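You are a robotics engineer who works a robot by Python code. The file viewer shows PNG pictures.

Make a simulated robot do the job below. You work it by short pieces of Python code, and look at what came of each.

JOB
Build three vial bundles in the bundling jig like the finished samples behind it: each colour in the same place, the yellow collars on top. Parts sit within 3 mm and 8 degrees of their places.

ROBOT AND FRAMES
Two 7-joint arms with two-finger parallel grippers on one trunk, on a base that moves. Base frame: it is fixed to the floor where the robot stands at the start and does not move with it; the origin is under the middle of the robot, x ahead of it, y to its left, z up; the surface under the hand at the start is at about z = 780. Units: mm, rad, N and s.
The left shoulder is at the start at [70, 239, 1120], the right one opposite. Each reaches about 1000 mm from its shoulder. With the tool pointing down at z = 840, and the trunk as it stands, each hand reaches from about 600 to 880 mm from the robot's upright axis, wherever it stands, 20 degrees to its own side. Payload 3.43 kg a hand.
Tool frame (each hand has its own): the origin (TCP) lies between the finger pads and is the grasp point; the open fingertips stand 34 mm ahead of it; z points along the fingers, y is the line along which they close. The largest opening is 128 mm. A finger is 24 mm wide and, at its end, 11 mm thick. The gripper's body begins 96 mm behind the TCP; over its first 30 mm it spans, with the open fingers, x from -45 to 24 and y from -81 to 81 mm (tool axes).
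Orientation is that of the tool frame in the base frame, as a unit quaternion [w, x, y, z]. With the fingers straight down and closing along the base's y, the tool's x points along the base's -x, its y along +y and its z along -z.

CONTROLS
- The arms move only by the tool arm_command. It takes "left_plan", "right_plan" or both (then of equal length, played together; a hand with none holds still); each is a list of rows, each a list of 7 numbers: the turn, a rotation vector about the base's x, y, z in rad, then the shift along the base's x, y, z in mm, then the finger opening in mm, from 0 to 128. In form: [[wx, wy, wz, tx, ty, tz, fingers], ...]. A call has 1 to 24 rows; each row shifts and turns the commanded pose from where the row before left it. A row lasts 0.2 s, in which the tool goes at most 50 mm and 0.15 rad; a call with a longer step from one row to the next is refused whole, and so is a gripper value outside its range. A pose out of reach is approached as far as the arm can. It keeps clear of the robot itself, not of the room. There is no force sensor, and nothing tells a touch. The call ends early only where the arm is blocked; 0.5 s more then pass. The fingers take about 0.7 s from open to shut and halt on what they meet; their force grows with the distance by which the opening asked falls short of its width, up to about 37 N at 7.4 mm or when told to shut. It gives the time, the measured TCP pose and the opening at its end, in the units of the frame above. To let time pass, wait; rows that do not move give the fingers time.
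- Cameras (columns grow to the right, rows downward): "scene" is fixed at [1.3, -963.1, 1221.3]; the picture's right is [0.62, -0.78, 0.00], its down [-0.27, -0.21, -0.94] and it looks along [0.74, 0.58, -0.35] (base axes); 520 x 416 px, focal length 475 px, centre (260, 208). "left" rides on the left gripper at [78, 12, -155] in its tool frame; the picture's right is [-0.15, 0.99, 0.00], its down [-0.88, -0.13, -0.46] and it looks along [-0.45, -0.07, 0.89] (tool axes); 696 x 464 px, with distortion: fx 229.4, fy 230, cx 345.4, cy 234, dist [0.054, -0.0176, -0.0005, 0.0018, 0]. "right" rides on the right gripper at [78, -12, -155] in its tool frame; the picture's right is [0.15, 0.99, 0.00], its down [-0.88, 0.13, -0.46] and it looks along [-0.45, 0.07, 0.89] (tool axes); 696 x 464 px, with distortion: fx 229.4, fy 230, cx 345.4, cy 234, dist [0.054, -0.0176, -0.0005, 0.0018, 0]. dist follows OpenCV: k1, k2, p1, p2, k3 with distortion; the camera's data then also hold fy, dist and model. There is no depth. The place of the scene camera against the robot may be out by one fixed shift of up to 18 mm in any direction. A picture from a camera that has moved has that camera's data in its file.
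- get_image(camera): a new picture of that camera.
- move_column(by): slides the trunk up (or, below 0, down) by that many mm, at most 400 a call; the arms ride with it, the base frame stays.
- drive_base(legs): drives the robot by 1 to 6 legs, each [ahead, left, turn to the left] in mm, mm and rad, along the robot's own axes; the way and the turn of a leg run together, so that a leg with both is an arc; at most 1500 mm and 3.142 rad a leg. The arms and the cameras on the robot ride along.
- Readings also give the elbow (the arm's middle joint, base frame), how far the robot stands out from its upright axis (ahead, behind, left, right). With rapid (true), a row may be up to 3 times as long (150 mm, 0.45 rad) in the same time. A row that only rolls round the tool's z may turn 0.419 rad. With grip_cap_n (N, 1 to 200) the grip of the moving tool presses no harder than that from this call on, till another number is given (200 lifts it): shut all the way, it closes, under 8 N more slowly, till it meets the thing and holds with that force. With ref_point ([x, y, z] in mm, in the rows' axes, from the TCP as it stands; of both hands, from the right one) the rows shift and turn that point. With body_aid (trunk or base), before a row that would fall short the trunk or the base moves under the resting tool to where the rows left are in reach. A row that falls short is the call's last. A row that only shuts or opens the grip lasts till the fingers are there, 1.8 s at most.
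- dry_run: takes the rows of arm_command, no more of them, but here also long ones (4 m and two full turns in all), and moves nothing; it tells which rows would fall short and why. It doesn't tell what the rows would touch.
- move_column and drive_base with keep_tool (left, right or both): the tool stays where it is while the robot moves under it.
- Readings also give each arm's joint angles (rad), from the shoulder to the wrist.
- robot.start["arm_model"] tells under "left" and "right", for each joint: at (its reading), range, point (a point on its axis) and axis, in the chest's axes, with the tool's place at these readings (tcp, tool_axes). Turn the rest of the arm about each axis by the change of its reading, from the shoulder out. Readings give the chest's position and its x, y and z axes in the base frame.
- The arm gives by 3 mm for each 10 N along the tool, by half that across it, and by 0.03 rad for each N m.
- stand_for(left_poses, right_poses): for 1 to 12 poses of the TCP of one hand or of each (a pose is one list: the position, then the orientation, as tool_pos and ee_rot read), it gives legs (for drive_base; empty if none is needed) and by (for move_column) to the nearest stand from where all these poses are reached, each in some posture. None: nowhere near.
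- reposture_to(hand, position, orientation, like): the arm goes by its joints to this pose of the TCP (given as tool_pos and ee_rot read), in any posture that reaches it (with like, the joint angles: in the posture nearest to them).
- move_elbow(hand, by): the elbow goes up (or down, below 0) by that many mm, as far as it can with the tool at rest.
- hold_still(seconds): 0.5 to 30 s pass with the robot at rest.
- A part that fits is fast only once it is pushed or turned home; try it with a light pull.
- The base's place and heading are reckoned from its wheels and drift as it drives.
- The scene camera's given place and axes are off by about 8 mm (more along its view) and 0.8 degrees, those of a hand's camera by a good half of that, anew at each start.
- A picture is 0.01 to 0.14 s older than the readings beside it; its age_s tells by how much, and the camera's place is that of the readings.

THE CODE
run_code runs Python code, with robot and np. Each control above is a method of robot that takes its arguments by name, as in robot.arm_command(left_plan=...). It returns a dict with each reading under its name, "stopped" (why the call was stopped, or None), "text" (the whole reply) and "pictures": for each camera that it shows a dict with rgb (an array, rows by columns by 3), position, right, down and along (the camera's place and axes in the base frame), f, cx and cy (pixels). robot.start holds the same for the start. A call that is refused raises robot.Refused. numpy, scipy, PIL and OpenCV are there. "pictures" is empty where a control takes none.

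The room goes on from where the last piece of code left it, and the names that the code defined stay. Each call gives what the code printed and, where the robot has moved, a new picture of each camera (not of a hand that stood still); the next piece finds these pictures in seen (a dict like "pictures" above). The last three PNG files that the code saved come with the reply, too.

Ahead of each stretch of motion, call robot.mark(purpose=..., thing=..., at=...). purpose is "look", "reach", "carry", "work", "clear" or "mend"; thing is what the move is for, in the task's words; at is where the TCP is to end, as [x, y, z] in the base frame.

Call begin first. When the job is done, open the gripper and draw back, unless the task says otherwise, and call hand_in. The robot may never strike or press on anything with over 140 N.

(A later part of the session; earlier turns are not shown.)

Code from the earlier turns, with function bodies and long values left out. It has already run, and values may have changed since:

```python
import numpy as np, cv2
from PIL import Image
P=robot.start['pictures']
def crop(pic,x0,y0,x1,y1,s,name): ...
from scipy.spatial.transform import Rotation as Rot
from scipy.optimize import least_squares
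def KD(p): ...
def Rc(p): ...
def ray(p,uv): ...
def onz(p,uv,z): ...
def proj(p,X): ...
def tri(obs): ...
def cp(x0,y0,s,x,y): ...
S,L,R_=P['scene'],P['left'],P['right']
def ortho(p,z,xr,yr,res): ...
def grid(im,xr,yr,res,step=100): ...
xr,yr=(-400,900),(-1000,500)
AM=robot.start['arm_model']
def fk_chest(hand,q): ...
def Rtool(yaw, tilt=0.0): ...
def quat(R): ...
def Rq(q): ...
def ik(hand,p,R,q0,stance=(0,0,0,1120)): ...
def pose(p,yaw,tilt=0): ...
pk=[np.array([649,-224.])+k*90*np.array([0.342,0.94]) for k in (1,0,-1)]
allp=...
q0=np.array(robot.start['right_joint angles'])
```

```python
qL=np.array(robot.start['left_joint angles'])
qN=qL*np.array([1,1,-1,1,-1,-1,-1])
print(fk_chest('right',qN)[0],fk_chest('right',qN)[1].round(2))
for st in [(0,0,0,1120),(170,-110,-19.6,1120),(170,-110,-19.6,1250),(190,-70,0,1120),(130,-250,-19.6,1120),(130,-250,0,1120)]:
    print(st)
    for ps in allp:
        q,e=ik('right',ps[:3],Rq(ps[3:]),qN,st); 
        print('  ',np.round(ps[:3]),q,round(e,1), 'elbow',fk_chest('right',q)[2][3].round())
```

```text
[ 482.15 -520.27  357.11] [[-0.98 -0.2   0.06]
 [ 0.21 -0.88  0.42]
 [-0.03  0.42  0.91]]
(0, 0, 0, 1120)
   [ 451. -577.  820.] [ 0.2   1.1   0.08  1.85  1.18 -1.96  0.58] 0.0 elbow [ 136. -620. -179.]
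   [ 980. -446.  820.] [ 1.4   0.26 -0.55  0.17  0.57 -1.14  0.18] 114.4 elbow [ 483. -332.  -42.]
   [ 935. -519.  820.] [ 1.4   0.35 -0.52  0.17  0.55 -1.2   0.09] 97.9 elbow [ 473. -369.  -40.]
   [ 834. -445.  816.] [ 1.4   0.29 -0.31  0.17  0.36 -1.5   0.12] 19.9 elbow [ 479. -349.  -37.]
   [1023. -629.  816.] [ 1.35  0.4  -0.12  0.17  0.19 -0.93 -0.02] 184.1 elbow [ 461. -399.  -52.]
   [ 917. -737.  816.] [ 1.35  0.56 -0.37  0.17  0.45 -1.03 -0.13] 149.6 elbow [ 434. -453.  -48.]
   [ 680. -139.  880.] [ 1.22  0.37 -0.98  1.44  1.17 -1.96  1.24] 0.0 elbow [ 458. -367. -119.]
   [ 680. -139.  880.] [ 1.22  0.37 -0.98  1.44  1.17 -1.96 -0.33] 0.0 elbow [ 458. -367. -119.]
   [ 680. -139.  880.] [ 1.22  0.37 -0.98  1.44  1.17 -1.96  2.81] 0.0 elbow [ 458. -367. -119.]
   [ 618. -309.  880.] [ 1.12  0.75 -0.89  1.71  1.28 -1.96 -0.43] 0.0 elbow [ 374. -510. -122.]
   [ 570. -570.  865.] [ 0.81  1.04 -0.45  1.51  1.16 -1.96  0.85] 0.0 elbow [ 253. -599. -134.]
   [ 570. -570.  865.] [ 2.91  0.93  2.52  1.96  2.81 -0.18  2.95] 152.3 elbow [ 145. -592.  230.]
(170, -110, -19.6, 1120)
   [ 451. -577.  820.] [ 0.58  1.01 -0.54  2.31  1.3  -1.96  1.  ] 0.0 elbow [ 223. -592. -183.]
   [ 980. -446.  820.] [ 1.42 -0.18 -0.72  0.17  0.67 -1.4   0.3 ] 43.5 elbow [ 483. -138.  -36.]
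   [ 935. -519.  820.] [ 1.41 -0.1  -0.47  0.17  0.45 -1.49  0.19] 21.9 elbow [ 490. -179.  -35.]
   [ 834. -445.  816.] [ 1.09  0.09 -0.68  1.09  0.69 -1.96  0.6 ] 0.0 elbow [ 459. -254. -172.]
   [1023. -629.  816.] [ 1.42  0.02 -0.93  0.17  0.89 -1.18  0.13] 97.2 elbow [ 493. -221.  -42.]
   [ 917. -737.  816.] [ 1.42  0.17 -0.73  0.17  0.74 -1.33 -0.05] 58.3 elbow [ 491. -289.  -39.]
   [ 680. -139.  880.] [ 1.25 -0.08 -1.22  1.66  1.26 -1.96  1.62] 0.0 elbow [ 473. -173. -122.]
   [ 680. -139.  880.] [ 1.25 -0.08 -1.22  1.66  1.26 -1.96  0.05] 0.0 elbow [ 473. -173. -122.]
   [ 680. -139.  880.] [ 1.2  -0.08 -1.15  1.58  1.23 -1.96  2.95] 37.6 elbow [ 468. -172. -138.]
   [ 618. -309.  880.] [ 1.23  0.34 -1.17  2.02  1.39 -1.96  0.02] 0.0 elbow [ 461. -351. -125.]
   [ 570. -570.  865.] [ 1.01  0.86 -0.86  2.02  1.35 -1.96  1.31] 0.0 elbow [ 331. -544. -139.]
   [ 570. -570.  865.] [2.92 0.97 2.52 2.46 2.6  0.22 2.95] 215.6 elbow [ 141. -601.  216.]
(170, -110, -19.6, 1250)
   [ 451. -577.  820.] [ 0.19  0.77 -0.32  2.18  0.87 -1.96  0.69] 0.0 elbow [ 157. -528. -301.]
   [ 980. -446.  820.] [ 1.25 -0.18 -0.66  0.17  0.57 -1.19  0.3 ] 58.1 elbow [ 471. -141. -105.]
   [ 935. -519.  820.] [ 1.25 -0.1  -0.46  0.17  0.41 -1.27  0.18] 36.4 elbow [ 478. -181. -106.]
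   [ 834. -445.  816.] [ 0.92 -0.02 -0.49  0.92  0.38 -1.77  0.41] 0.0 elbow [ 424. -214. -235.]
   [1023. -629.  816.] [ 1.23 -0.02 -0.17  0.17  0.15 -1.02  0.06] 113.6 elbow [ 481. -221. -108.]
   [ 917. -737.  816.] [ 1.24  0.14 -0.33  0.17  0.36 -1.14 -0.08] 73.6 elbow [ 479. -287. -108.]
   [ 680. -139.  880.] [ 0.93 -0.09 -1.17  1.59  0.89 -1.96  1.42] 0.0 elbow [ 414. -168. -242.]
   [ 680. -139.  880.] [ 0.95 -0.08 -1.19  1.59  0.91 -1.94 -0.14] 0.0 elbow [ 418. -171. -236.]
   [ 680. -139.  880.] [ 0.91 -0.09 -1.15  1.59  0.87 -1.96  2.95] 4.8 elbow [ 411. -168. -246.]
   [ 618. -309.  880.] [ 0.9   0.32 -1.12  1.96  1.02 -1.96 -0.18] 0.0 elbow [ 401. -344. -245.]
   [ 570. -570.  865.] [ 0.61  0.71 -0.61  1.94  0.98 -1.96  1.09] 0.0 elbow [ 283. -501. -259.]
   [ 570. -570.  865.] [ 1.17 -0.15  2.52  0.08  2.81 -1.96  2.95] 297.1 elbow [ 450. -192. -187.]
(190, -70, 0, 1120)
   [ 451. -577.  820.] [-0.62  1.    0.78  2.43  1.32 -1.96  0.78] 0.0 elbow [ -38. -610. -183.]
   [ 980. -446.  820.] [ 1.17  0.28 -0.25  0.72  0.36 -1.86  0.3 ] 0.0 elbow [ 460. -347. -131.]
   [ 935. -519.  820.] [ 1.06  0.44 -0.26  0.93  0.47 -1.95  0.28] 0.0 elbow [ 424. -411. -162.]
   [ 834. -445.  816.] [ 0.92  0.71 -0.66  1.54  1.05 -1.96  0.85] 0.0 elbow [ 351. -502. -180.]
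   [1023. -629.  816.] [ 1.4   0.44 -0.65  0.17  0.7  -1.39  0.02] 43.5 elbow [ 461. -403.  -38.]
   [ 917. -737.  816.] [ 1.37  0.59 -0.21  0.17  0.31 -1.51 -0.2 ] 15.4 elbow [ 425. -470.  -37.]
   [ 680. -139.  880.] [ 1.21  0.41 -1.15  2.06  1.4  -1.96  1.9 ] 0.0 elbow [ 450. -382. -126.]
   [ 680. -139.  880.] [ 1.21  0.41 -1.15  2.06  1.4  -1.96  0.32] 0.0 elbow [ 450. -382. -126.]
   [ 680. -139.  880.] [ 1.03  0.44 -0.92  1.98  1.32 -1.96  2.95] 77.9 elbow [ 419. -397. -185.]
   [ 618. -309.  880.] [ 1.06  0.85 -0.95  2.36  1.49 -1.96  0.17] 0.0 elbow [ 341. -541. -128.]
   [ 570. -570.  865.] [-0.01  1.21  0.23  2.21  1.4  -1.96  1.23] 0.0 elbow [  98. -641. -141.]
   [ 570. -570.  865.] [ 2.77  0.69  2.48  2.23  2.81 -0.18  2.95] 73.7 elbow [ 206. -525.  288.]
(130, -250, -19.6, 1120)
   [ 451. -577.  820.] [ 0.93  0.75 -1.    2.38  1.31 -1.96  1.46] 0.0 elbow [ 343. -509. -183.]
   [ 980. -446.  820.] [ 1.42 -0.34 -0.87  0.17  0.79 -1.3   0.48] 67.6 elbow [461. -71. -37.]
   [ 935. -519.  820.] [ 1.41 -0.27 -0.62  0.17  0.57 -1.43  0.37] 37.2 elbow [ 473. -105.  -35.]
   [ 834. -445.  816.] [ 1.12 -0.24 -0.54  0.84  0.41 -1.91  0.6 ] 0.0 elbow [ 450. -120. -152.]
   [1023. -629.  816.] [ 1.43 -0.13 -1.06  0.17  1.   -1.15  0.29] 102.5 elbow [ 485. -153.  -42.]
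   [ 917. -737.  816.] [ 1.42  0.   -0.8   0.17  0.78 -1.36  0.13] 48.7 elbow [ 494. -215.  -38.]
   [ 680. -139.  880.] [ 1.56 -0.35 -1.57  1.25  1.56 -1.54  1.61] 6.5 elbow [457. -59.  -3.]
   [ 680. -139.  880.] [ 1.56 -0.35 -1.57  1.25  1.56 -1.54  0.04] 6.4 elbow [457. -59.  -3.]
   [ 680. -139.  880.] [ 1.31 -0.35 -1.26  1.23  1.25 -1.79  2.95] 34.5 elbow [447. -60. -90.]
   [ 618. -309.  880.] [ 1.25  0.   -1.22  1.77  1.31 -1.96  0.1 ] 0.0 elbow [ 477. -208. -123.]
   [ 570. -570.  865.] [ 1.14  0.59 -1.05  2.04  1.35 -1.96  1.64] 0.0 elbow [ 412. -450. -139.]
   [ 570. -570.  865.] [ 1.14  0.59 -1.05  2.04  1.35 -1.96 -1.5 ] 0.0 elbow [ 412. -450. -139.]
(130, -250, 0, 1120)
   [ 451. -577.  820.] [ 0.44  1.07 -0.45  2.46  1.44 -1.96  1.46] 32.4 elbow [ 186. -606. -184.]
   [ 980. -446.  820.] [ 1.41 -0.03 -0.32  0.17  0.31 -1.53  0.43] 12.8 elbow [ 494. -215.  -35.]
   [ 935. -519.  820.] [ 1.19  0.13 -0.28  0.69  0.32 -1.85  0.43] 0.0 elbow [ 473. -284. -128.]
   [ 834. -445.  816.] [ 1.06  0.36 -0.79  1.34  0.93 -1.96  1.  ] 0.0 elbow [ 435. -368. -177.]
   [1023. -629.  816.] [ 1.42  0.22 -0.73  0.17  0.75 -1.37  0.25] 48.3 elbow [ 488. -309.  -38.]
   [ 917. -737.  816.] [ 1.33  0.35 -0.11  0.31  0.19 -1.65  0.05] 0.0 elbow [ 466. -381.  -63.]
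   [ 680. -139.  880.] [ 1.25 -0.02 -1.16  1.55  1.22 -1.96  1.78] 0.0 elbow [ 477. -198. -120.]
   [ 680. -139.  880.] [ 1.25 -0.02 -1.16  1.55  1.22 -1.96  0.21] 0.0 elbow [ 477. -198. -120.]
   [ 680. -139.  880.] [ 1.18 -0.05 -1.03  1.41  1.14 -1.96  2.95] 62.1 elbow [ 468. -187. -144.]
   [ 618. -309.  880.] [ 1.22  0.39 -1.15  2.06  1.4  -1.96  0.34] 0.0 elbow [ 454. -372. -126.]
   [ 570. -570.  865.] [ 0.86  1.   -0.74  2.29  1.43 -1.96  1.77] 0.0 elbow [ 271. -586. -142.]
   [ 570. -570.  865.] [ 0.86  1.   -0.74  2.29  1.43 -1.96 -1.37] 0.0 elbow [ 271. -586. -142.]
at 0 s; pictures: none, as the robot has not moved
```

```python
def state(r,hand='right'):
    return np.array(r[hand+'_tool_pos'],float),Rq(r[hand+'_ee_rot']),r[hand+'_gripper_width']
def overlay(p,segs,x0,y0,x1,y1,s,name=None,pts=None,col=(0,255,255),gain=1.0,gam=1.0):
    im=cv2.resize(p['rgb'][y0:y1,x0:x1],None,fx=s,fy=s,interpolation=cv2.INTER_CUBIC)
    if gain!=1 or gam!=1: im=np.clip(255*(im/255.*gain)**gam,0,255).astype(np.uint8)
    T=lambda uv:((np.array(uv)-[x0,y0]+.5)*s-.5)
    for a,b in segs:
        w=T(proj(p,np.linspace(a,b,8)))
        cv2.polylines(im,[np.round(w*16).astype(np.int32)],False,col,1,cv2.LINE_AA,4)
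    if pts is not None:
        for w in T(proj(p,np.array(pts).reshape(-1,3))):
            cv2.circle(im,(int(round(w[0]*16)),int(round(w[1]*16))),3*16,(255,0,0),1,cv2.LINE_AA,4)
    if name: Image.fromarray(im).save(name)
    return im
def box(lo,hi):
    c=[np.array([x,y,z],float) for x in (lo[0],hi[0]) for y in (lo[1],hi[1]) for z in (lo[2],hi[2])]
    return [(c[i],c[j]) for i in range(8) for j in range(i+1,8) if bin(i^j).count('1')==1]
def xf(segs,R,t): return [(R@a+t,R@b+t) for a,b in segs]
t,R,w=state(robot.start)
print('cam in tool',R.T@(R_['position']-t),'\n',R.T@Rc(R_))
fs=box((-12,w/2,-34),(12,w/2+11,34))+box((-12,-w/2-11,-34),(12,-w/2,34))
overlay(R_,xf(fs,R,t),150,170,300,320,7,'a.png',gam=0.6)
overlay(R_,xf(fs,R,t),390,190,540,340,7,'b.png',gam=0.6)
overlay(S,xf(fs,R,t),170,60,320,220,7,'c.png',gam=0.6)
print(onz(R_,[cp(260,150,6,*u) for u in [(510,147),(556,160),(541,215),(494,197)]],845))
print(tri([(S,cp(220,180,5,119,660)),(R_,cp(260,150,6,541,217)),(L,cp(0,130,5,130,265))]))
print(tri([(S,cp(220,180,5,150,680)),(R_,cp(260,150,6,494,200)),(L,cp(0,130,5,88,263))]))
```

```text
cam in tool [  76.4   -9.8 -156.7] 
 [[ 0.15 -0.88 -0.45]
 [ 0.99  0.13  0.07]
 [-0.   -0.46  0.89]]
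[[ 443.12 -582.17  845.  ]
 [ 444.77 -569.13  845.  ]
 [ 460.42 -570.85  845.  ]
 [ 457.32 -584.6   845.  ]]
(array([ 459.3 , -570.26,  837.69]), [array([ 0. , -0.3]), array([ 0.4, -2.1]), array([1. , 2.3])])
(array([ 456.8 , -583.97,  837.18]), [array([-0.1, -0. ]), array([ 0.5, -1.9]), array([0.7, 2.3])])
at 0 s; pictures: a.png, b.png, c.png
```

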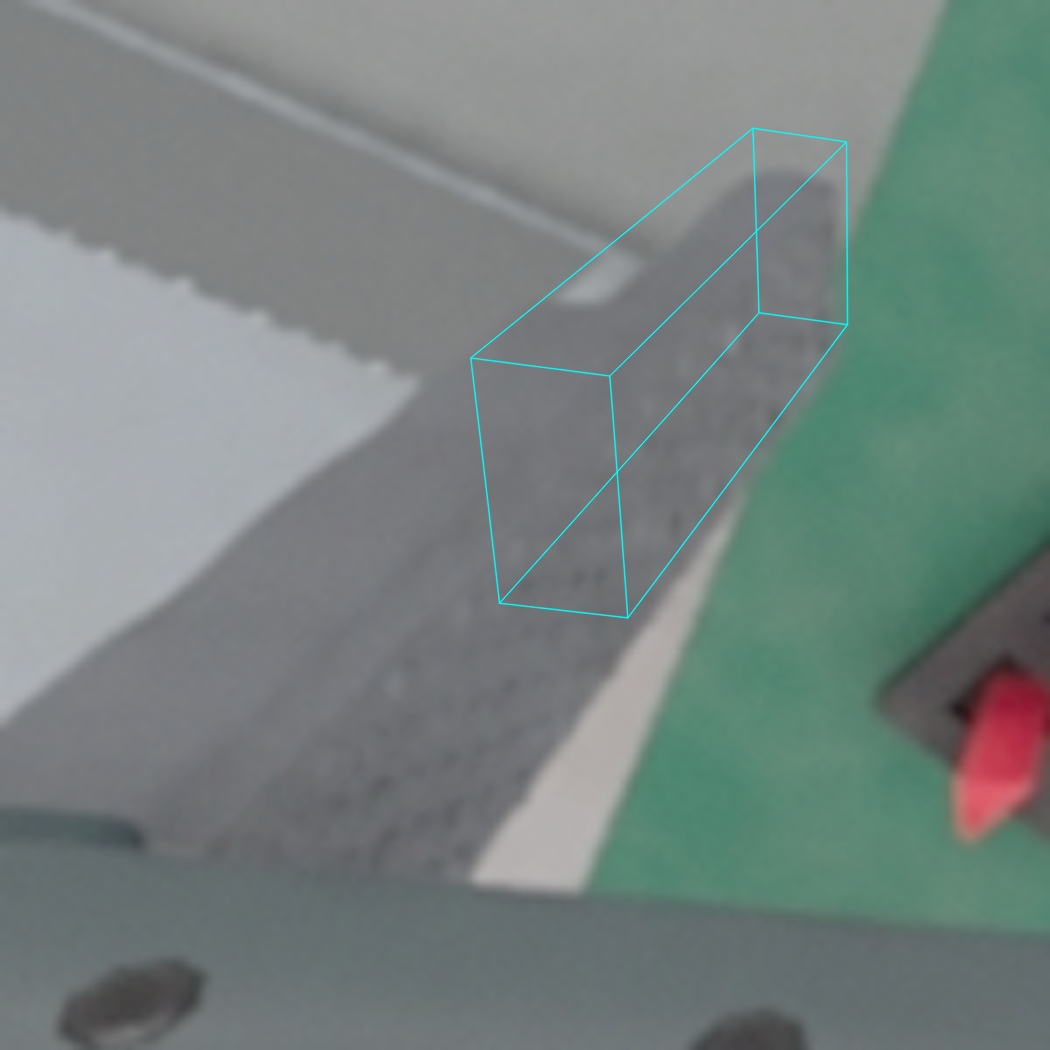

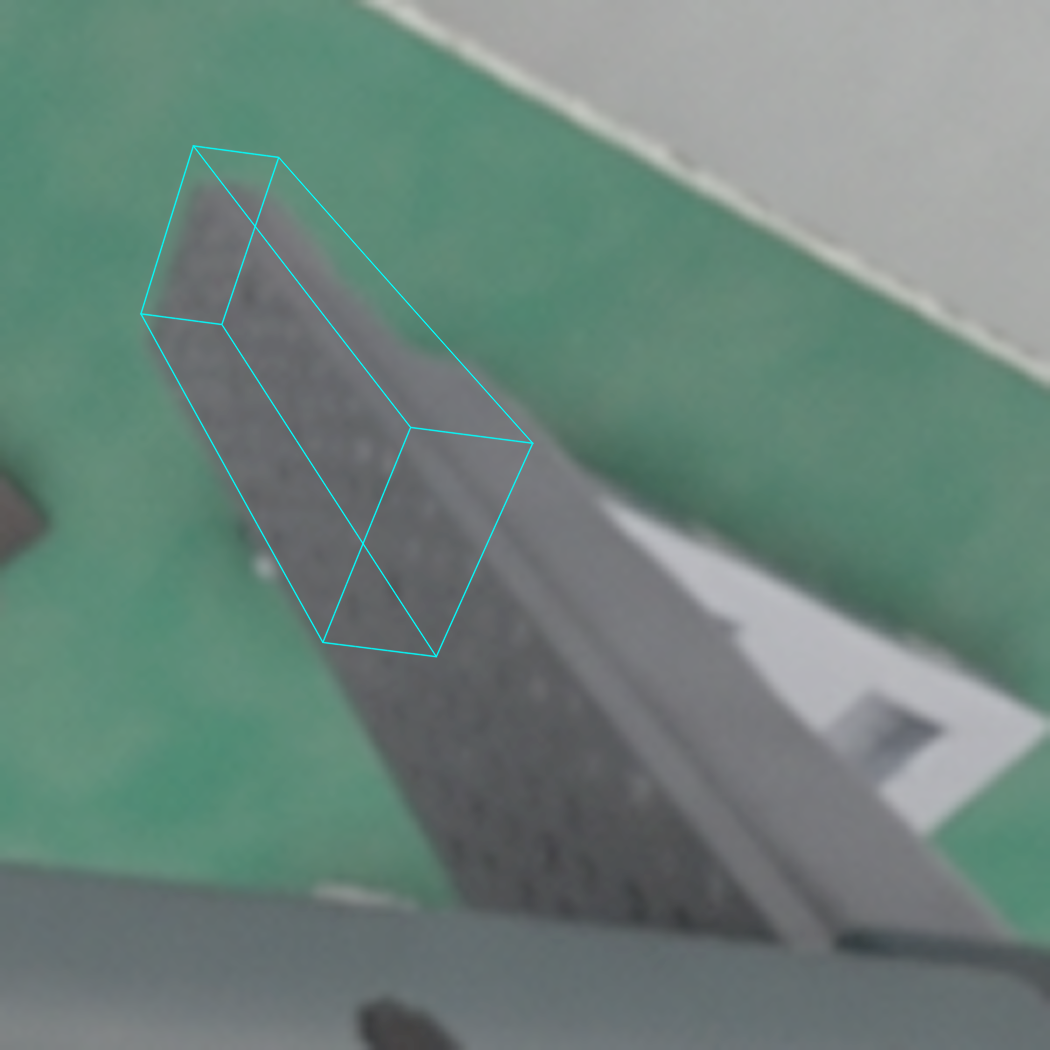

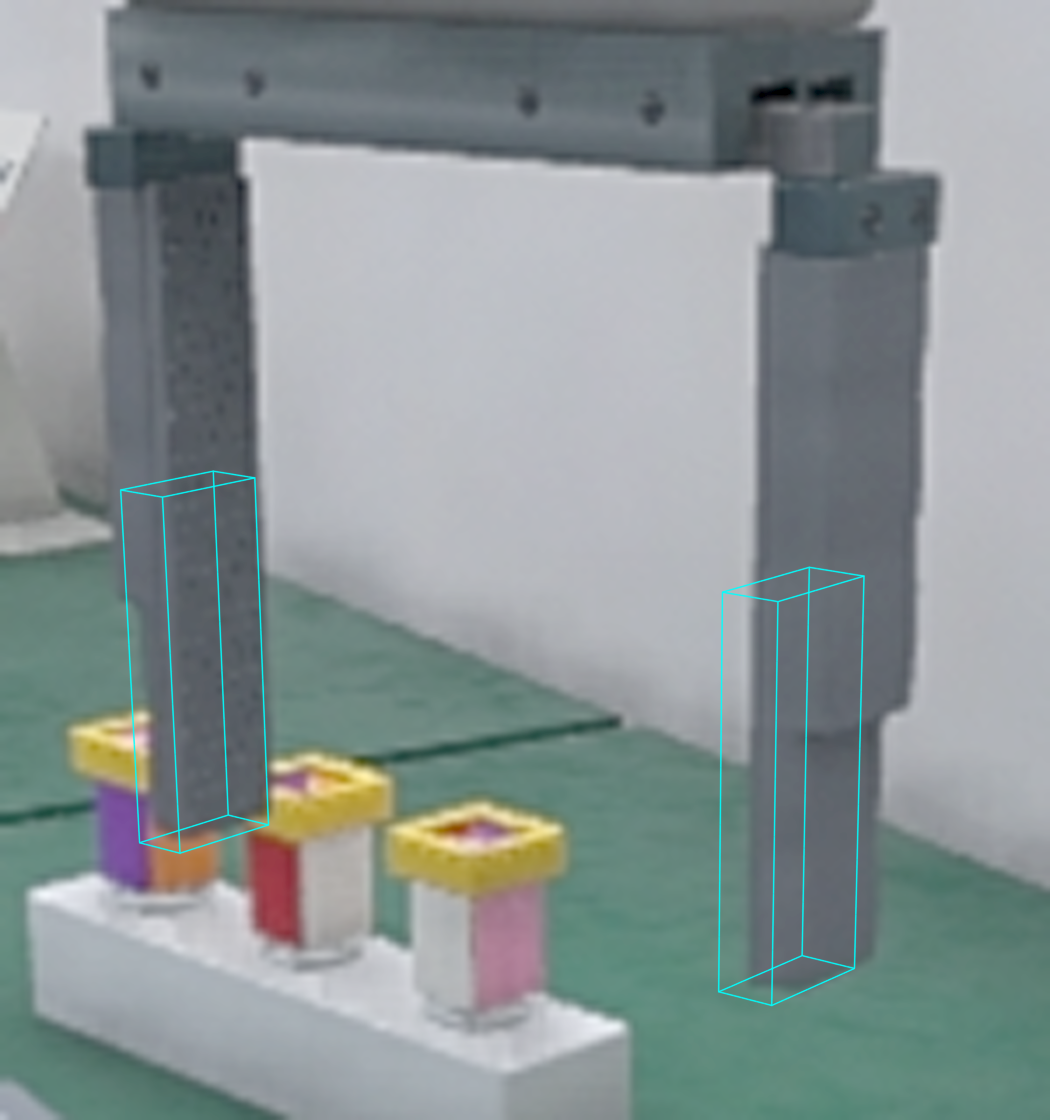

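```python
def rows_between(p0,R0,targets,g=60):
    rows=[];p=np.array(p0,float);R=R0
    for (pt,Rt) in targets:
        rv=Rot.from_matrix(Rt@R.T).as_rotvec()
        rows.append([*map(float,rv),*map(float,np.array(pt)-p),g]);p=np.array(pt,float);R=Rt
    return rows
t,R,w=state(robot.start)
def dry(tg,off=(0,0,0),**k):
    rows=rows_between(t,R,[(np.array(p,float)-off,Rtool(*a)) for p,a in tg])
    try: print(robot.dry_run(right_plan=rows,**k)['text'])
    except Exception as e: print('ERR',e)
dry([((451,-577,905),(-11,)),((451,-577,830),(-11,)),((451,-577,920),(-11,)),((618,-309,920),(25,)),((618,-309,835),(25,))])
off=np.array([184,-43,0])
dry([((451,-577,905),(-11,)),((451,-577,830),(-11,)),((451,-577,920),(-11,)),((618,-309,920),(25,)),((618,-309,835),(25,))],off)
dry([((570,-570,905),(-38,)),((980,-446,905),(0,)),((980,-446,830),(0,)),((935,-519,830),(0,)),((917,-737,818),(0,)),((1015,-625,818),(-20,15))],off)
```

```text
every row is in reach
every row is in reach
right hand would fall short: row 5, 6 (row 5: the arm is stretched; short by 80.0 mm and 0.0 rad; no clear posture reaches the last pose from here; it does with the base 100.0 mm ahead and 0.0 to the left; it does with the tool turned by [-0.175, -0.489, 0.0] rad about the base axes; with body_aid the robot looks for a place from which the rows are in reach)
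at 0 s; pictures: scene
```

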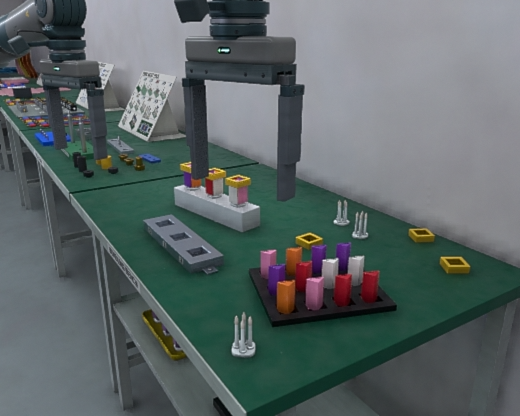

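```python
def dry_st(st,tg,dz=0):
    Rb=Rot.from_euler('z',st[2],degrees=True).as_matrix()
    T=[(Rb.T@(np.array(p,float)-[st[0],st[1],dz]),Rb.T@Rtool(*a)) for p,a in tg]
    rows=rows_between(t,R,T)
    lrows=[[0,0,0,0,350,0,128]]+[[0,0,0,0,0,0,128]]*(len(rows)-1)
    try: print('   ',robot.dry_run(right_plan=rows,left_plan=lrows)['text'][:330])
    except Exception as e: print('ERR',e)
for st in [(175,-170,15),(190,-120,20),(200,-90,12),(160,-200,5)]:
    print(st,'edge',563-(0.942*st[0]-0.335*st[1]))
    dry_st(st,[((650,-570,905),(-38,)),((980,-446,905),(0,)),((980,-446,830),(0,)),((935,-519,830),(0,)),((917,-737,818),(0,)),((1015,-625,818),(-20,0))])
    dry_st(st,[((650,-570,950),(-38,)),((570,-570,950),(-38,)),((570,-570,865),(-38,)),((618,-309,950),(-20,)),((618,-309,835),(-20,)),((680,-139,950),(-20,)),((680,-139,835),(-20,))])
    dry_st(st,[((650,-570,950),(50,)),((570,-570,950),(142,)),((570,-570,865),(142,)),((618,-309,950),(70,)),((618,-309,835),(70,)),((680,-139,950),(70,)),((680,-139,835),(70,))])
```

```text
(175, -170, 15) edge 341.2
    every row is in reach
    right hand would fall short: row 4, 5 (row 4: joint 4 at its end (1 is at the shoulder); short by 243.0 mm and 0.279 rad; the last pose is in reach with the trunk moved by 100.0 mm; with body_aid the robot looks for a place from which the rows are in reach)
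    right hand would fall short: row 4, 5 (row 4: joint 4 at its end (1 is at the shoulder); short by 237.0 mm and 1.065 rad; the last pose is in reach with the trunk moved by 100.0 mm; with body_aid the robot looks for a place from which the rows are in reach)
(190, -120, 20) edge 343.82
    every row is in reach
    right hand would fall short: row 4, 5, 6, 7 (row 4: joint 4 at its end (1 is at the shoulder); short by 221.0 mm and 0.244 rad; another posture of the arm reaches the last pose; with body_aid the robot looks for a place from which the rows are in reach)
    right hand would fall short: row 4, 5, 6, 7 (row 4: joint 4 at its end (1 is at the shoulder); short by 222.0 mm and 0.995 rad; another posture of the arm reaches the last pose; with body_aid the robot looks for a place from which the rows are in reach)
(200, -90, 12) edge 344.45000000000005
    every row is in reach
    right hand would fall short: row 4, 5, 6 (row 4: joint 4 at its end (1 is at the shoulder); short by 163.0 mm and 0.175 rad; the last pose is in reach with the trunk moved by 50.0 mm; with body_aid the robot looks for a place from which the rows are in reach)
    right hand would fall short: row 4, 5, 6 (row 4: joint 4 at its end (1 is at the shoulder); short by 165.0 mm and 0.75 rad; the last pose is in reach with the trunk moved by 50.0 mm; with body_aid the robot looks for a place from which the rows are in reach)
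(160, -200, 5) edge 345.28
    right hand would fall short: row 2, 3, 4, 5, 6 (row 2: joint 1, 2 at its end (1 is at the shoulder); short by 81.0 mm and 0.157 rad; no clear posture reaches the last pose from here; it does with the base 100.0 mm ahead and 0.0 to the left; it does with the tool turned by [0.175, -0.489, 0.0] rad about the base axes; with body_a
    right hand would fall short: row 5, 6, 7 (row 5: joint 1, 2 at its end (1 is at the shoulder); short by 31.0 mm and 0.0 rad; the last pose is in reach with the trunk moved by 150.0 mm; with body_aid the robot looks for a place from which the rows are in reach)
    right hand would fall short: row 5, 6, 7 (row 5: joint 1, 2 at its end (1 is at the shoulder); short by 29.0 mm and 0.0 rad; the last pose is in reach with the trunk moved by 150.0 mm; with body_aid the robot looks for a place from which the rows are in reach)
at 0 s; pictures: scene
```

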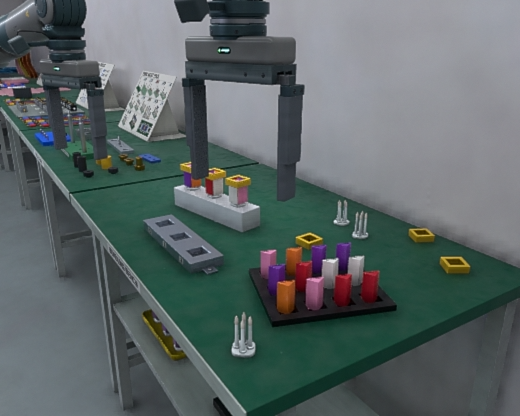

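```python
def closest(p1,a1,p2,a2):
    A=np.array([a1,-np.array(a2)]).T; s=np.linalg.lstsq(A,np.array(p2)-p1,rcond=None)[0]; return np.array(p1)+s[0]*np.array(a1)
m=AM['right']
sh=closest(m['point'][0],m['axis'][0],m['point'][1],m['axis'][1]); wr=closest(m['point'][5],m['axis'][5],m['point'][6],m['axis'][6])
print(sh,wr,np.linalg.norm(wr-m['tcp']))
for q4 in [0.035,0.2,0.4,0.6,0.8,1.0,2.2,2.3,2.4,2.45,2.513]:
    q=np.array(m['at']);q[3]=q4
    p,Rr,_=fk_chest('right',q); print(q4,np.linalg.norm(p-Rr[:,2]*236-sh).round(1))
def dist(st,zc,p,tilt=0,yaw=0):
    th=np.radians(st[2]); s=np.array([st[0]+66.3*np.cos(th)+237*np.sin(th),st[1]+66.3*np.sin(th)-237*np.cos(th),zc])
    return np.linalg.norm(np.array(p)-Rtool(yaw,tilt)[:,2]*236-s)
for st in [(184,-43,0),(190,-100,5),(170,-170,15),(200,-90,12),(170,-170,5),(150,-200,10),(120,-300,15)]:
    print(st,'edge',round(563-(0.942*st[0]-0.335*st[1])))
    for zc in (1120,1220,1320):
        print('   ',zc,[ (n,int(dist(st,zc,p))) for n,p in [('b2',(980,-446,830)),('c2',(1015,-625,818)),('c3',(917,-737,818)),('p3hi',(618,-309,945)),('p2hi',(649,-224,945)),('v',(570,-570,935)),('vfar',(775,-565,865))]])
```

```text
[  66.3  -236.8     1.18] [ 426.92 -576.58  193.2 ] 236.00626013287612
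0.035 766.0
0.2 767.7
0.4 762.9
0.6 750.6
0.8 730.9
1.0 704.0
2.2 413.3
2.3 381.3
2.4 348.7
2.45 332.1
2.513 311.0
(184, -43, 0) edge 375
    1120 [('b2', 750), ('c2', 841), ('c3', 810), ('p3hi', 373), ('p2hi', 407), ('v', 434), ('vfar', 597)]
    1220 [('b2', 764), ('c2', 855), ('c3', 825), ('p3hi', 370), ('p2hi', 404), ('v', 434), ('vfar', 608)]
    1320 [('b2', 790), ('c2', 880), ('c3', 850), ('p3hi', 394), ('p2hi', 425), ('v', 456), ('vfar', 636)]
(190, -100, 5) edge 351
    1120 [('b2', 714), ('c2', 797), ('c3', 761), ('p3hi', 347), ('p2hi', 391), ('v', 382), ('vfar', 551)]
    1220 [('b2', 729), ('c2', 812), ('c3', 776), ('p3hi', 344), ('p2hi', 389), ('v', 381), ('vfar', 563)]
    1320 [('b2', 756), ('c2', 838), ('c3', 803), ('p3hi', 369), ('p2hi', 411), ('v', 407), ('vfar', 592)]
(170, -170, 15) edge 346
    1120 [('b2', 689), ('c2', 762), ('c3', 718), ('p3hi', 336), ('p2hi', 391), ('v', 336), ('vfar', 513)]
    1220 [('b2', 704), ('c2', 777), ('c3', 734), ('p3hi', 333), ('p2hi', 389), ('v', 336), ('vfar', 527)]
    1320 [('b2', 733), ('c2', 804), ('c3', 763), ('p3hi', 358), ('p2hi', 411), ('v', 364), ('vfar', 558)]
(200, -90, 12) edge 344
    1120 [('b2', 682), ('c2', 772), ('c3', 742), ('p3hi', 309), ('p2hi', 350), ('v', 369), ('vfar', 528)]
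    1220 [('b2', 697), ('c2', 786), ('c3', 758), ('p3hi', 306), ('p2hi', 347), ('v', 369), ('vfar', 540)]
    1320 [('b2', 725), ('c2', 813), ('c3', 786), ('p3hi', 334), ('p2hi', 372), ('v', 395), ('vfar', 571)]
(170, -170, 5) edge 346
    1120 [('b2', 726), ('c2', 793), ('c3', 744), ('p3hi', 377), ('p2hi', 434), ('v', 359), ('vfar', 544)]
    1220 [('b2', 740), ('c2', 808), ('c3', 759), ('p3hi', 374), ('p2hi', 431), ('v', 359), ('vfar', 556)]
    1320 [('b2', 767), ('c2', 834), ('c3', 787), ('p3hi', 397), ('p2hi', 452), ('v', 386), ('vfar', 586)]
(150, -200, 10) edge 355
    1120 [('b2', 725), ('c2', 788), ('c3', 734), ('p3hi', 383), ('p2hi', 443), ('v', 350), ('vfar', 538)]
    1220 [('b2', 740), ('c2', 802), ('c3', 750), ('p3hi', 380), ('p2hi', 441), ('v', 350), ('vfar', 550)]
    1320 [('b2', 767), ('c2', 829), ('c3', 778), ('p3hi', 403), ('p2hi', 461), ('v', 377), ('vfar', 580)]
(120, -300, 15) edge 349
    1120 [('b2', 739), ('c2', 780), ('c3', 711), ('p3hi', 428), ('p2hi', 499), ('v', 333), ('vfar', 532)]
    1220 [('b2', 753), ('c2', 795), ('c3', 727), ('p3hi', 426), ('p2hi', 497), ('v', 333), ('vfar', 545)]
    1320 [('b2', 780), ('c2', 822), ('c3', 756), ('p3hi', 446), ('p2hi', 514), ('v', 361), ('vfar', 575)]
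at 0 s; pictures: none, as the robot has not moved
```

```python
import time
LOG=[]   # every reply with pictures
last=robot.start
CMD={h:dict(p=state(last,h)[0].copy(),R=state(last,h)[1],g=128.) for h in('left','right')}
def yaw_of(R,ref=0):
    y=np.degrees(np.arctan2(R[1,1],R[0,1]))-90
    return y+360*np.round((ref-y)/360)
def tilt_of(R,yaw):
    M=Rot.from_euler('z',-yaw,degrees=True).as_matrix()@R
    return np.degrees(np.arctan2(M[0,2],-M[2,2]))
for h in CMD: CMD[h]['yaw']=yaw_of(CMD[h]['R']); CMD[h]['tilt']=0.
def path(hand,wps,v=44.,w=0.14,blend=25.,ease=True,vend=None,n=None):
    """wps: list of (p,yaw,tilt,g); None keeps/interpolates. Returns rows, end state"""
    c=CMD[hand]
    Pn=[np.array(c['p'],float)]+[np.array(x[0],float) for x in wps]
    seg=np.array([max(np.linalg.norm(Pn[i+1]-Pn[i]),1e-3) for i in range(len(wps))]); s=np.r_[0,np.cumsum(seg)]
    ss=np.linspace(0,s[-1],600)
    pos=np.stack([np.interp(ss,s,[p[k] for p in Pn]) for k in range(3)],1)
    for i in range(1,len(Pn)-1):
        b=min(blend,seg[i-1]*.5,seg[i]*.5); k=(ss>s[i]-b)&(ss<s[i]+b); u=((ss[k]-s[i]+b)/(2*b))[:,None]
        A=Pn[i]+(Pn[i-1]-Pn[i])/seg[i-1]*b; B=Pn[i]+(Pn[i+1]-Pn[i])/seg[i]*b
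        pos[k]=(1-u)**2*A+2*u*(1-u)*Pn[i]+u*u*B
    def chan(j,v0):
        xs=[0];ys=[v0]
        for i,x in enumerate(wps):
            if len(x)>j and x[j] is not None: xs.append(s[i+1]);ys.append(x[j])
        return np.interp(ss,xs,ys)
    yw,tl,gg=chan(1,c['yaw']),chan(2,c['tilt']),chan(3,c['g'])
    dl=np.linalg.norm(np.diff(pos,axis=0),axis=1); da=np.radians(np.hypot(np.diff(yw),np.diff(tl)))
    vv=np.full(len(dl),float(v))
    if ease:
        d0=np.cumsum(dl); d1=d0[-1]-d0
        vv=np.minimum(vv,np.minimum(np.sqrt(8**2+2*16*d0),np.sqrt((vend or 6)**2+2*11*d1)))
    dt=np.maximum(dl/vv,da/w); T=np.r_[0,np.cumsum(dt)]
    N=n or max(int(np.ceil(T[-1]-1e-6)),1)
    tt=np.linspace(0,T[-1],N+1)[1:]
    I=lambda a:np.interp(tt,T,a)
    pp=np.stack([I(pos[:,k]) for k in range(3)],1); yy,ti,g2=I(yw),I(tl),I(gg)
    rows=[];p=Pn[0];Rp=c['R']
    for i in range(N):
        Rn=Rtool(yy[i],ti[i])
        rows.append([*map(float,Rot.from_matrix(Rn@Rp.T).as_rotvec()),*map(float,pp[i]-p),float(np.clip(g2[i],0,128))]);p=pp[i];Rp=Rn
    return rows,dict(p=p,R=Rp,yaw=yy[-1],tilt=ti[-1],g=g2[-1])
def report(r,hand='right'):
    t,R,w=state(r,hand); c=CMD[hand]
    print(hand,'t=%.1f'%r['time'],'tcp',t,'err',t-c['p'],'rot err deg',np.degrees(Rot.from_matrix(R@c['R'].T).as_rotvec()),'w',w,'q',np.array(r[hand+'_joint angles']),'stopped',r['stopped'])
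def go(wps,hand='right',other=None,cap=None,quiet=False,**k):
    global last
    rows,end=path(hand,wps,**k); plans={hand:rows}; ends={hand:end}
    if other:
        oh='left' if hand=='right' else 'right'
        r2,e2=path(oh,other,**k); N=max(len(rows),len(r2))
        plans[hand],ends[hand]=path(hand,wps,**{**k,'n':N}); plans[oh],ends[oh]=path(oh,other,**{**k,'n':N})
    N=len(plans[hand]); nch=int(np.ceil(N/24)); cuts=np.linspace(0,N,nch+1).round().astype(int)
    for a,b in zip(cuts[:-1],cuts[1:]):
        kw={h+'_plan':r[a:b] for h,r in plans.items()}
        if cap: kw['grip_cap_n']=cap
        last=robot.arm_command(**kw)
        if last['stopped']:
            print('STOPPED',last['text']); break
    for h in ends: CMD[h]=ends[h]
    if not quiet:
        for h in ends: report(last,h)
    return last
def snap(cam='right',tag=''):
    r=robot.get_image(camera=cam); p=r['pictures'][cam]
    if cam!='scene':
        src=r if cam+'_tool_pos' in r else last
        p['t'],p['R'],p['w']=state(src,cam)
    p['tag']=tag; p['cam']=cam; LOG.append(p); return p
R_['t'],R_['R'],R_['w']=state(robot.start); R_['cam']='right';R_['tag']='start'
L['t'],L['R'],L['w']=state(robot.start,'left'); L['cam']='left';L['tag']='start'
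robot.mark(purpose='reach',thing='white pin base',at=[451,-577,895])
r=go([((451,-577,895),-11,0,50)])
print(r['text'])
p1=snap('right','above b1')
print(p1['R'].T@(p1['position']-p1['t']),'\n',p1['R'].T@Rc(p1))
crop(p1,280,130,420,270,7,'a.png')
```

```text
right t=2.6 tcp [ 447.4 -575.   897.3] err [-3.6  2.   2.3] rot err deg [0.14 0.22 0.22] w 49.9 q [-0.24  1.82  0.05  1.9   1.75 -1.31  0.54] stopped None
time: 2.6
left_tool_pos: [512.2, -99.0, 1026.7]
left_ee_rot: [-0.001, 0.0, 1.0, 0.001]
left_gripper_width: 128.2
left_joint angles: [1.705, 0.052, -1.339, 1.646, -1.417, 1.798, -1.515]
left_elbow: [495.0, 230.3, 1186.2]
right_tool_pos: [447.4, -575.0, 897.3]
right_ee_rot: [-0.002, 0.094, 0.996, 0.001]
right_gripper_width: 49.9
right_joint angles: [-0.241, 1.824, 0.051, 1.904, 1.745, -1.309, 0.536]
right_elbow: [127.7, -652.0, 1215.9]
right joints allow a turn about the tool's z of: [3.142, -3.491]
trunk travel left (down, up): [-600.0, 340.0]
robot x, y, heading: [-0.7, 0.5, -0.003]
stands out: [583.0, 299.0, 305.0, 734.0]
chest position: [3.8, -3.0, 1119.9]
chest axes: [[1.0, 0.0, -0.0034], [0.0, 1.0, 0.0024], [0.0034, -0.0024, 1.0]]
[  75.45  -10.02 -155.3 ] 
 [[ 0.15 -0.88 -0.45]
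 [ 0.99  0.13  0.07]
 [ 0.   -0.46  0.89]]
at 3 s; pictures: scene, right, a.png
```

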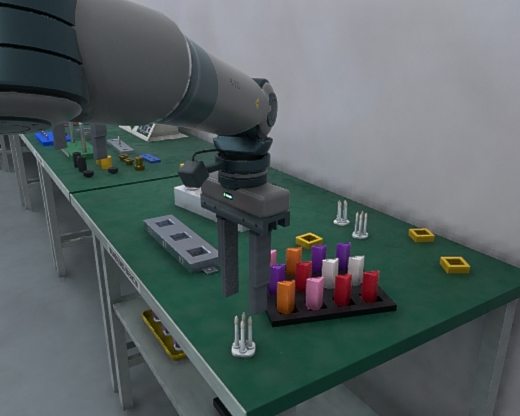

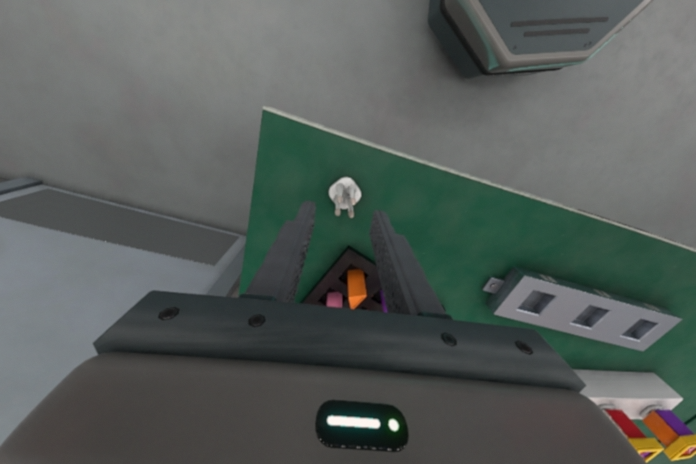

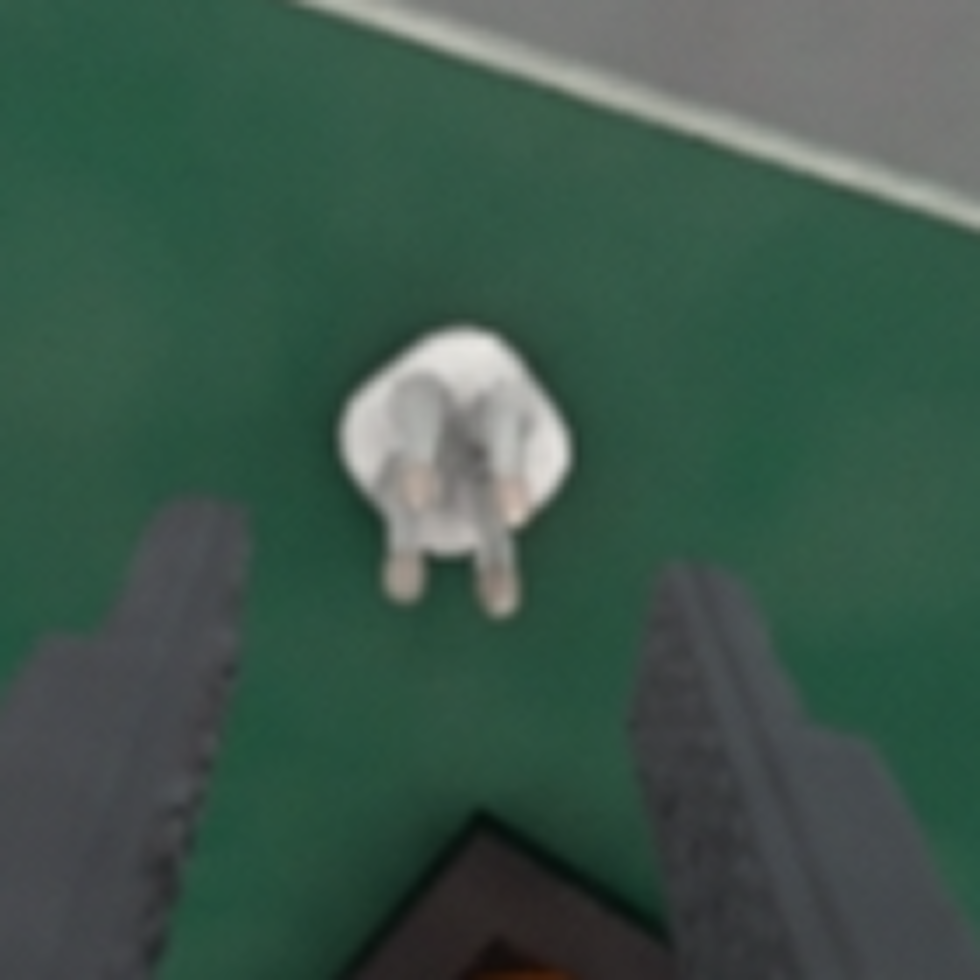

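```python
def fk_world(r,hand='right'):
    C=np.array(r['chest axes']).T; u,s,vt=np.linalg.svd(C);C=u@vt
    p,Rr,_=fk_chest(hand,np.array(r[hand+'_joint angles'])); return C@p+r['chest position'],C@Rr
for rr in (robot.start,last):
    for h in ('right','left'):
        a,b=fk_world(rr,h); tt,RR,_=state(rr,h); print(h,a,tt,a-tt,np.degrees(Rot.from_matrix(b@RR.T).as_rotvec()))
for i in range(3):
    r=robot.get_image(camera='right'); p=r['pictures']['right']; print(r.keys() if i==0 else '',p['position'],p['along'],r.get('right_tool_pos'),r.get('time'),p['age_s'], np.abs(p['rgb'].astype(int)-p1['rgb']).mean())
print(r['text'])
print(seen['right']['position'],p1['position'])
r=robot.get_image(camera='left'); p=r['pictures']['left']; tt,RR,_=state(last,'left'); print(p['position'],RR.T@(p['position']-tt))
print(last['right_ee_rot'],last['right_joint angles'])
```

```text
right [ 431.63 -580.18 1074.33] [ 435.  -584.2 1070.2] [-3.37  4.02  4.13] [-0.1  -0.08  0.04]
left [ 508.64  -98.71 1029.45] [ 512.3  -99.5 1026.6] [-3.66  0.79  2.85] [-0.15 -0.2  -0.01]
right [ 445.53 -573.29  900.31] [ 447.4 -575.   897.3] [-1.87  1.71  3.01] [-0.16 -0.17 -0.02]
left [ 508.76  -98.24 1029.4 ] [ 512.2  -99.  1026.7] [-3.44  0.76  2.7 ] [-0.04 -0.2  -0.01]
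dict_keys(['stopped', 'text', 'taken', 'pictures']) [ 372.  -571.1 1052.9] [ 0.45 -0.02 -0.89] None None 0.1 5.681193437045845
 [ 372.  -571.1 1052.9] [ 0.45 -0.02 -0.89] None None 0.1 5.891694328841327
 [ 372.  -571.1 1052.9] [ 0.45 -0.02 -0.89] None None 0.1 5.060039305060114
taken
[ 372.  -571.1 1052.9] [ 372.  -571.1 1052.9]
[ 435.1  -90.  1182.9] [  77.41    9.31 -156.03]
[-0.002, 0.094, 0.996, 0.001] [-0.241, 1.824, 0.051, 1.904, 1.745, -1.309, 0.536]
at 3 s; pictures: none, as the robot has not moved
```

```python
def snap(cam='right',tag='',n=6):
    acc=0
    for i in range(n):
        r=robot.get_image(camera=cam); p=r['pictures'][cam]; acc=acc+p['rgb'].astype(np.float32)
    p['img']=acc/n; p['rgb']=np.clip(p['img']+.5,0,255).astype(np.uint8)
    if cam!='scene':
        p['t'],p['R'],p['w']=state(last,cam); p['cmd']=dict(CMD[cam]); p['q']=np.array(last[cam+'_joint angles'])
    p['tag']=tag; p['cam']=cam; LOG.append(p); return p
LOG.clear()
t0=time.time()
p1=snap('right','above b1',10); s1=snap('scene','above b1',8)
print(time.time()-t0)
overlay(p1,[],230,170,470,330,5,'a.png',gam=0.7,gain=1.5)
overlay(s1,[],200,200,300,370,7,'b.png',gam=0.8,gain=1.0)
overlay(p1,[],470,250,696,464,5,'c.png')
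```

```text
6.7493391036987305
at 3 s; pictures: a.png, b.png, c.png
```

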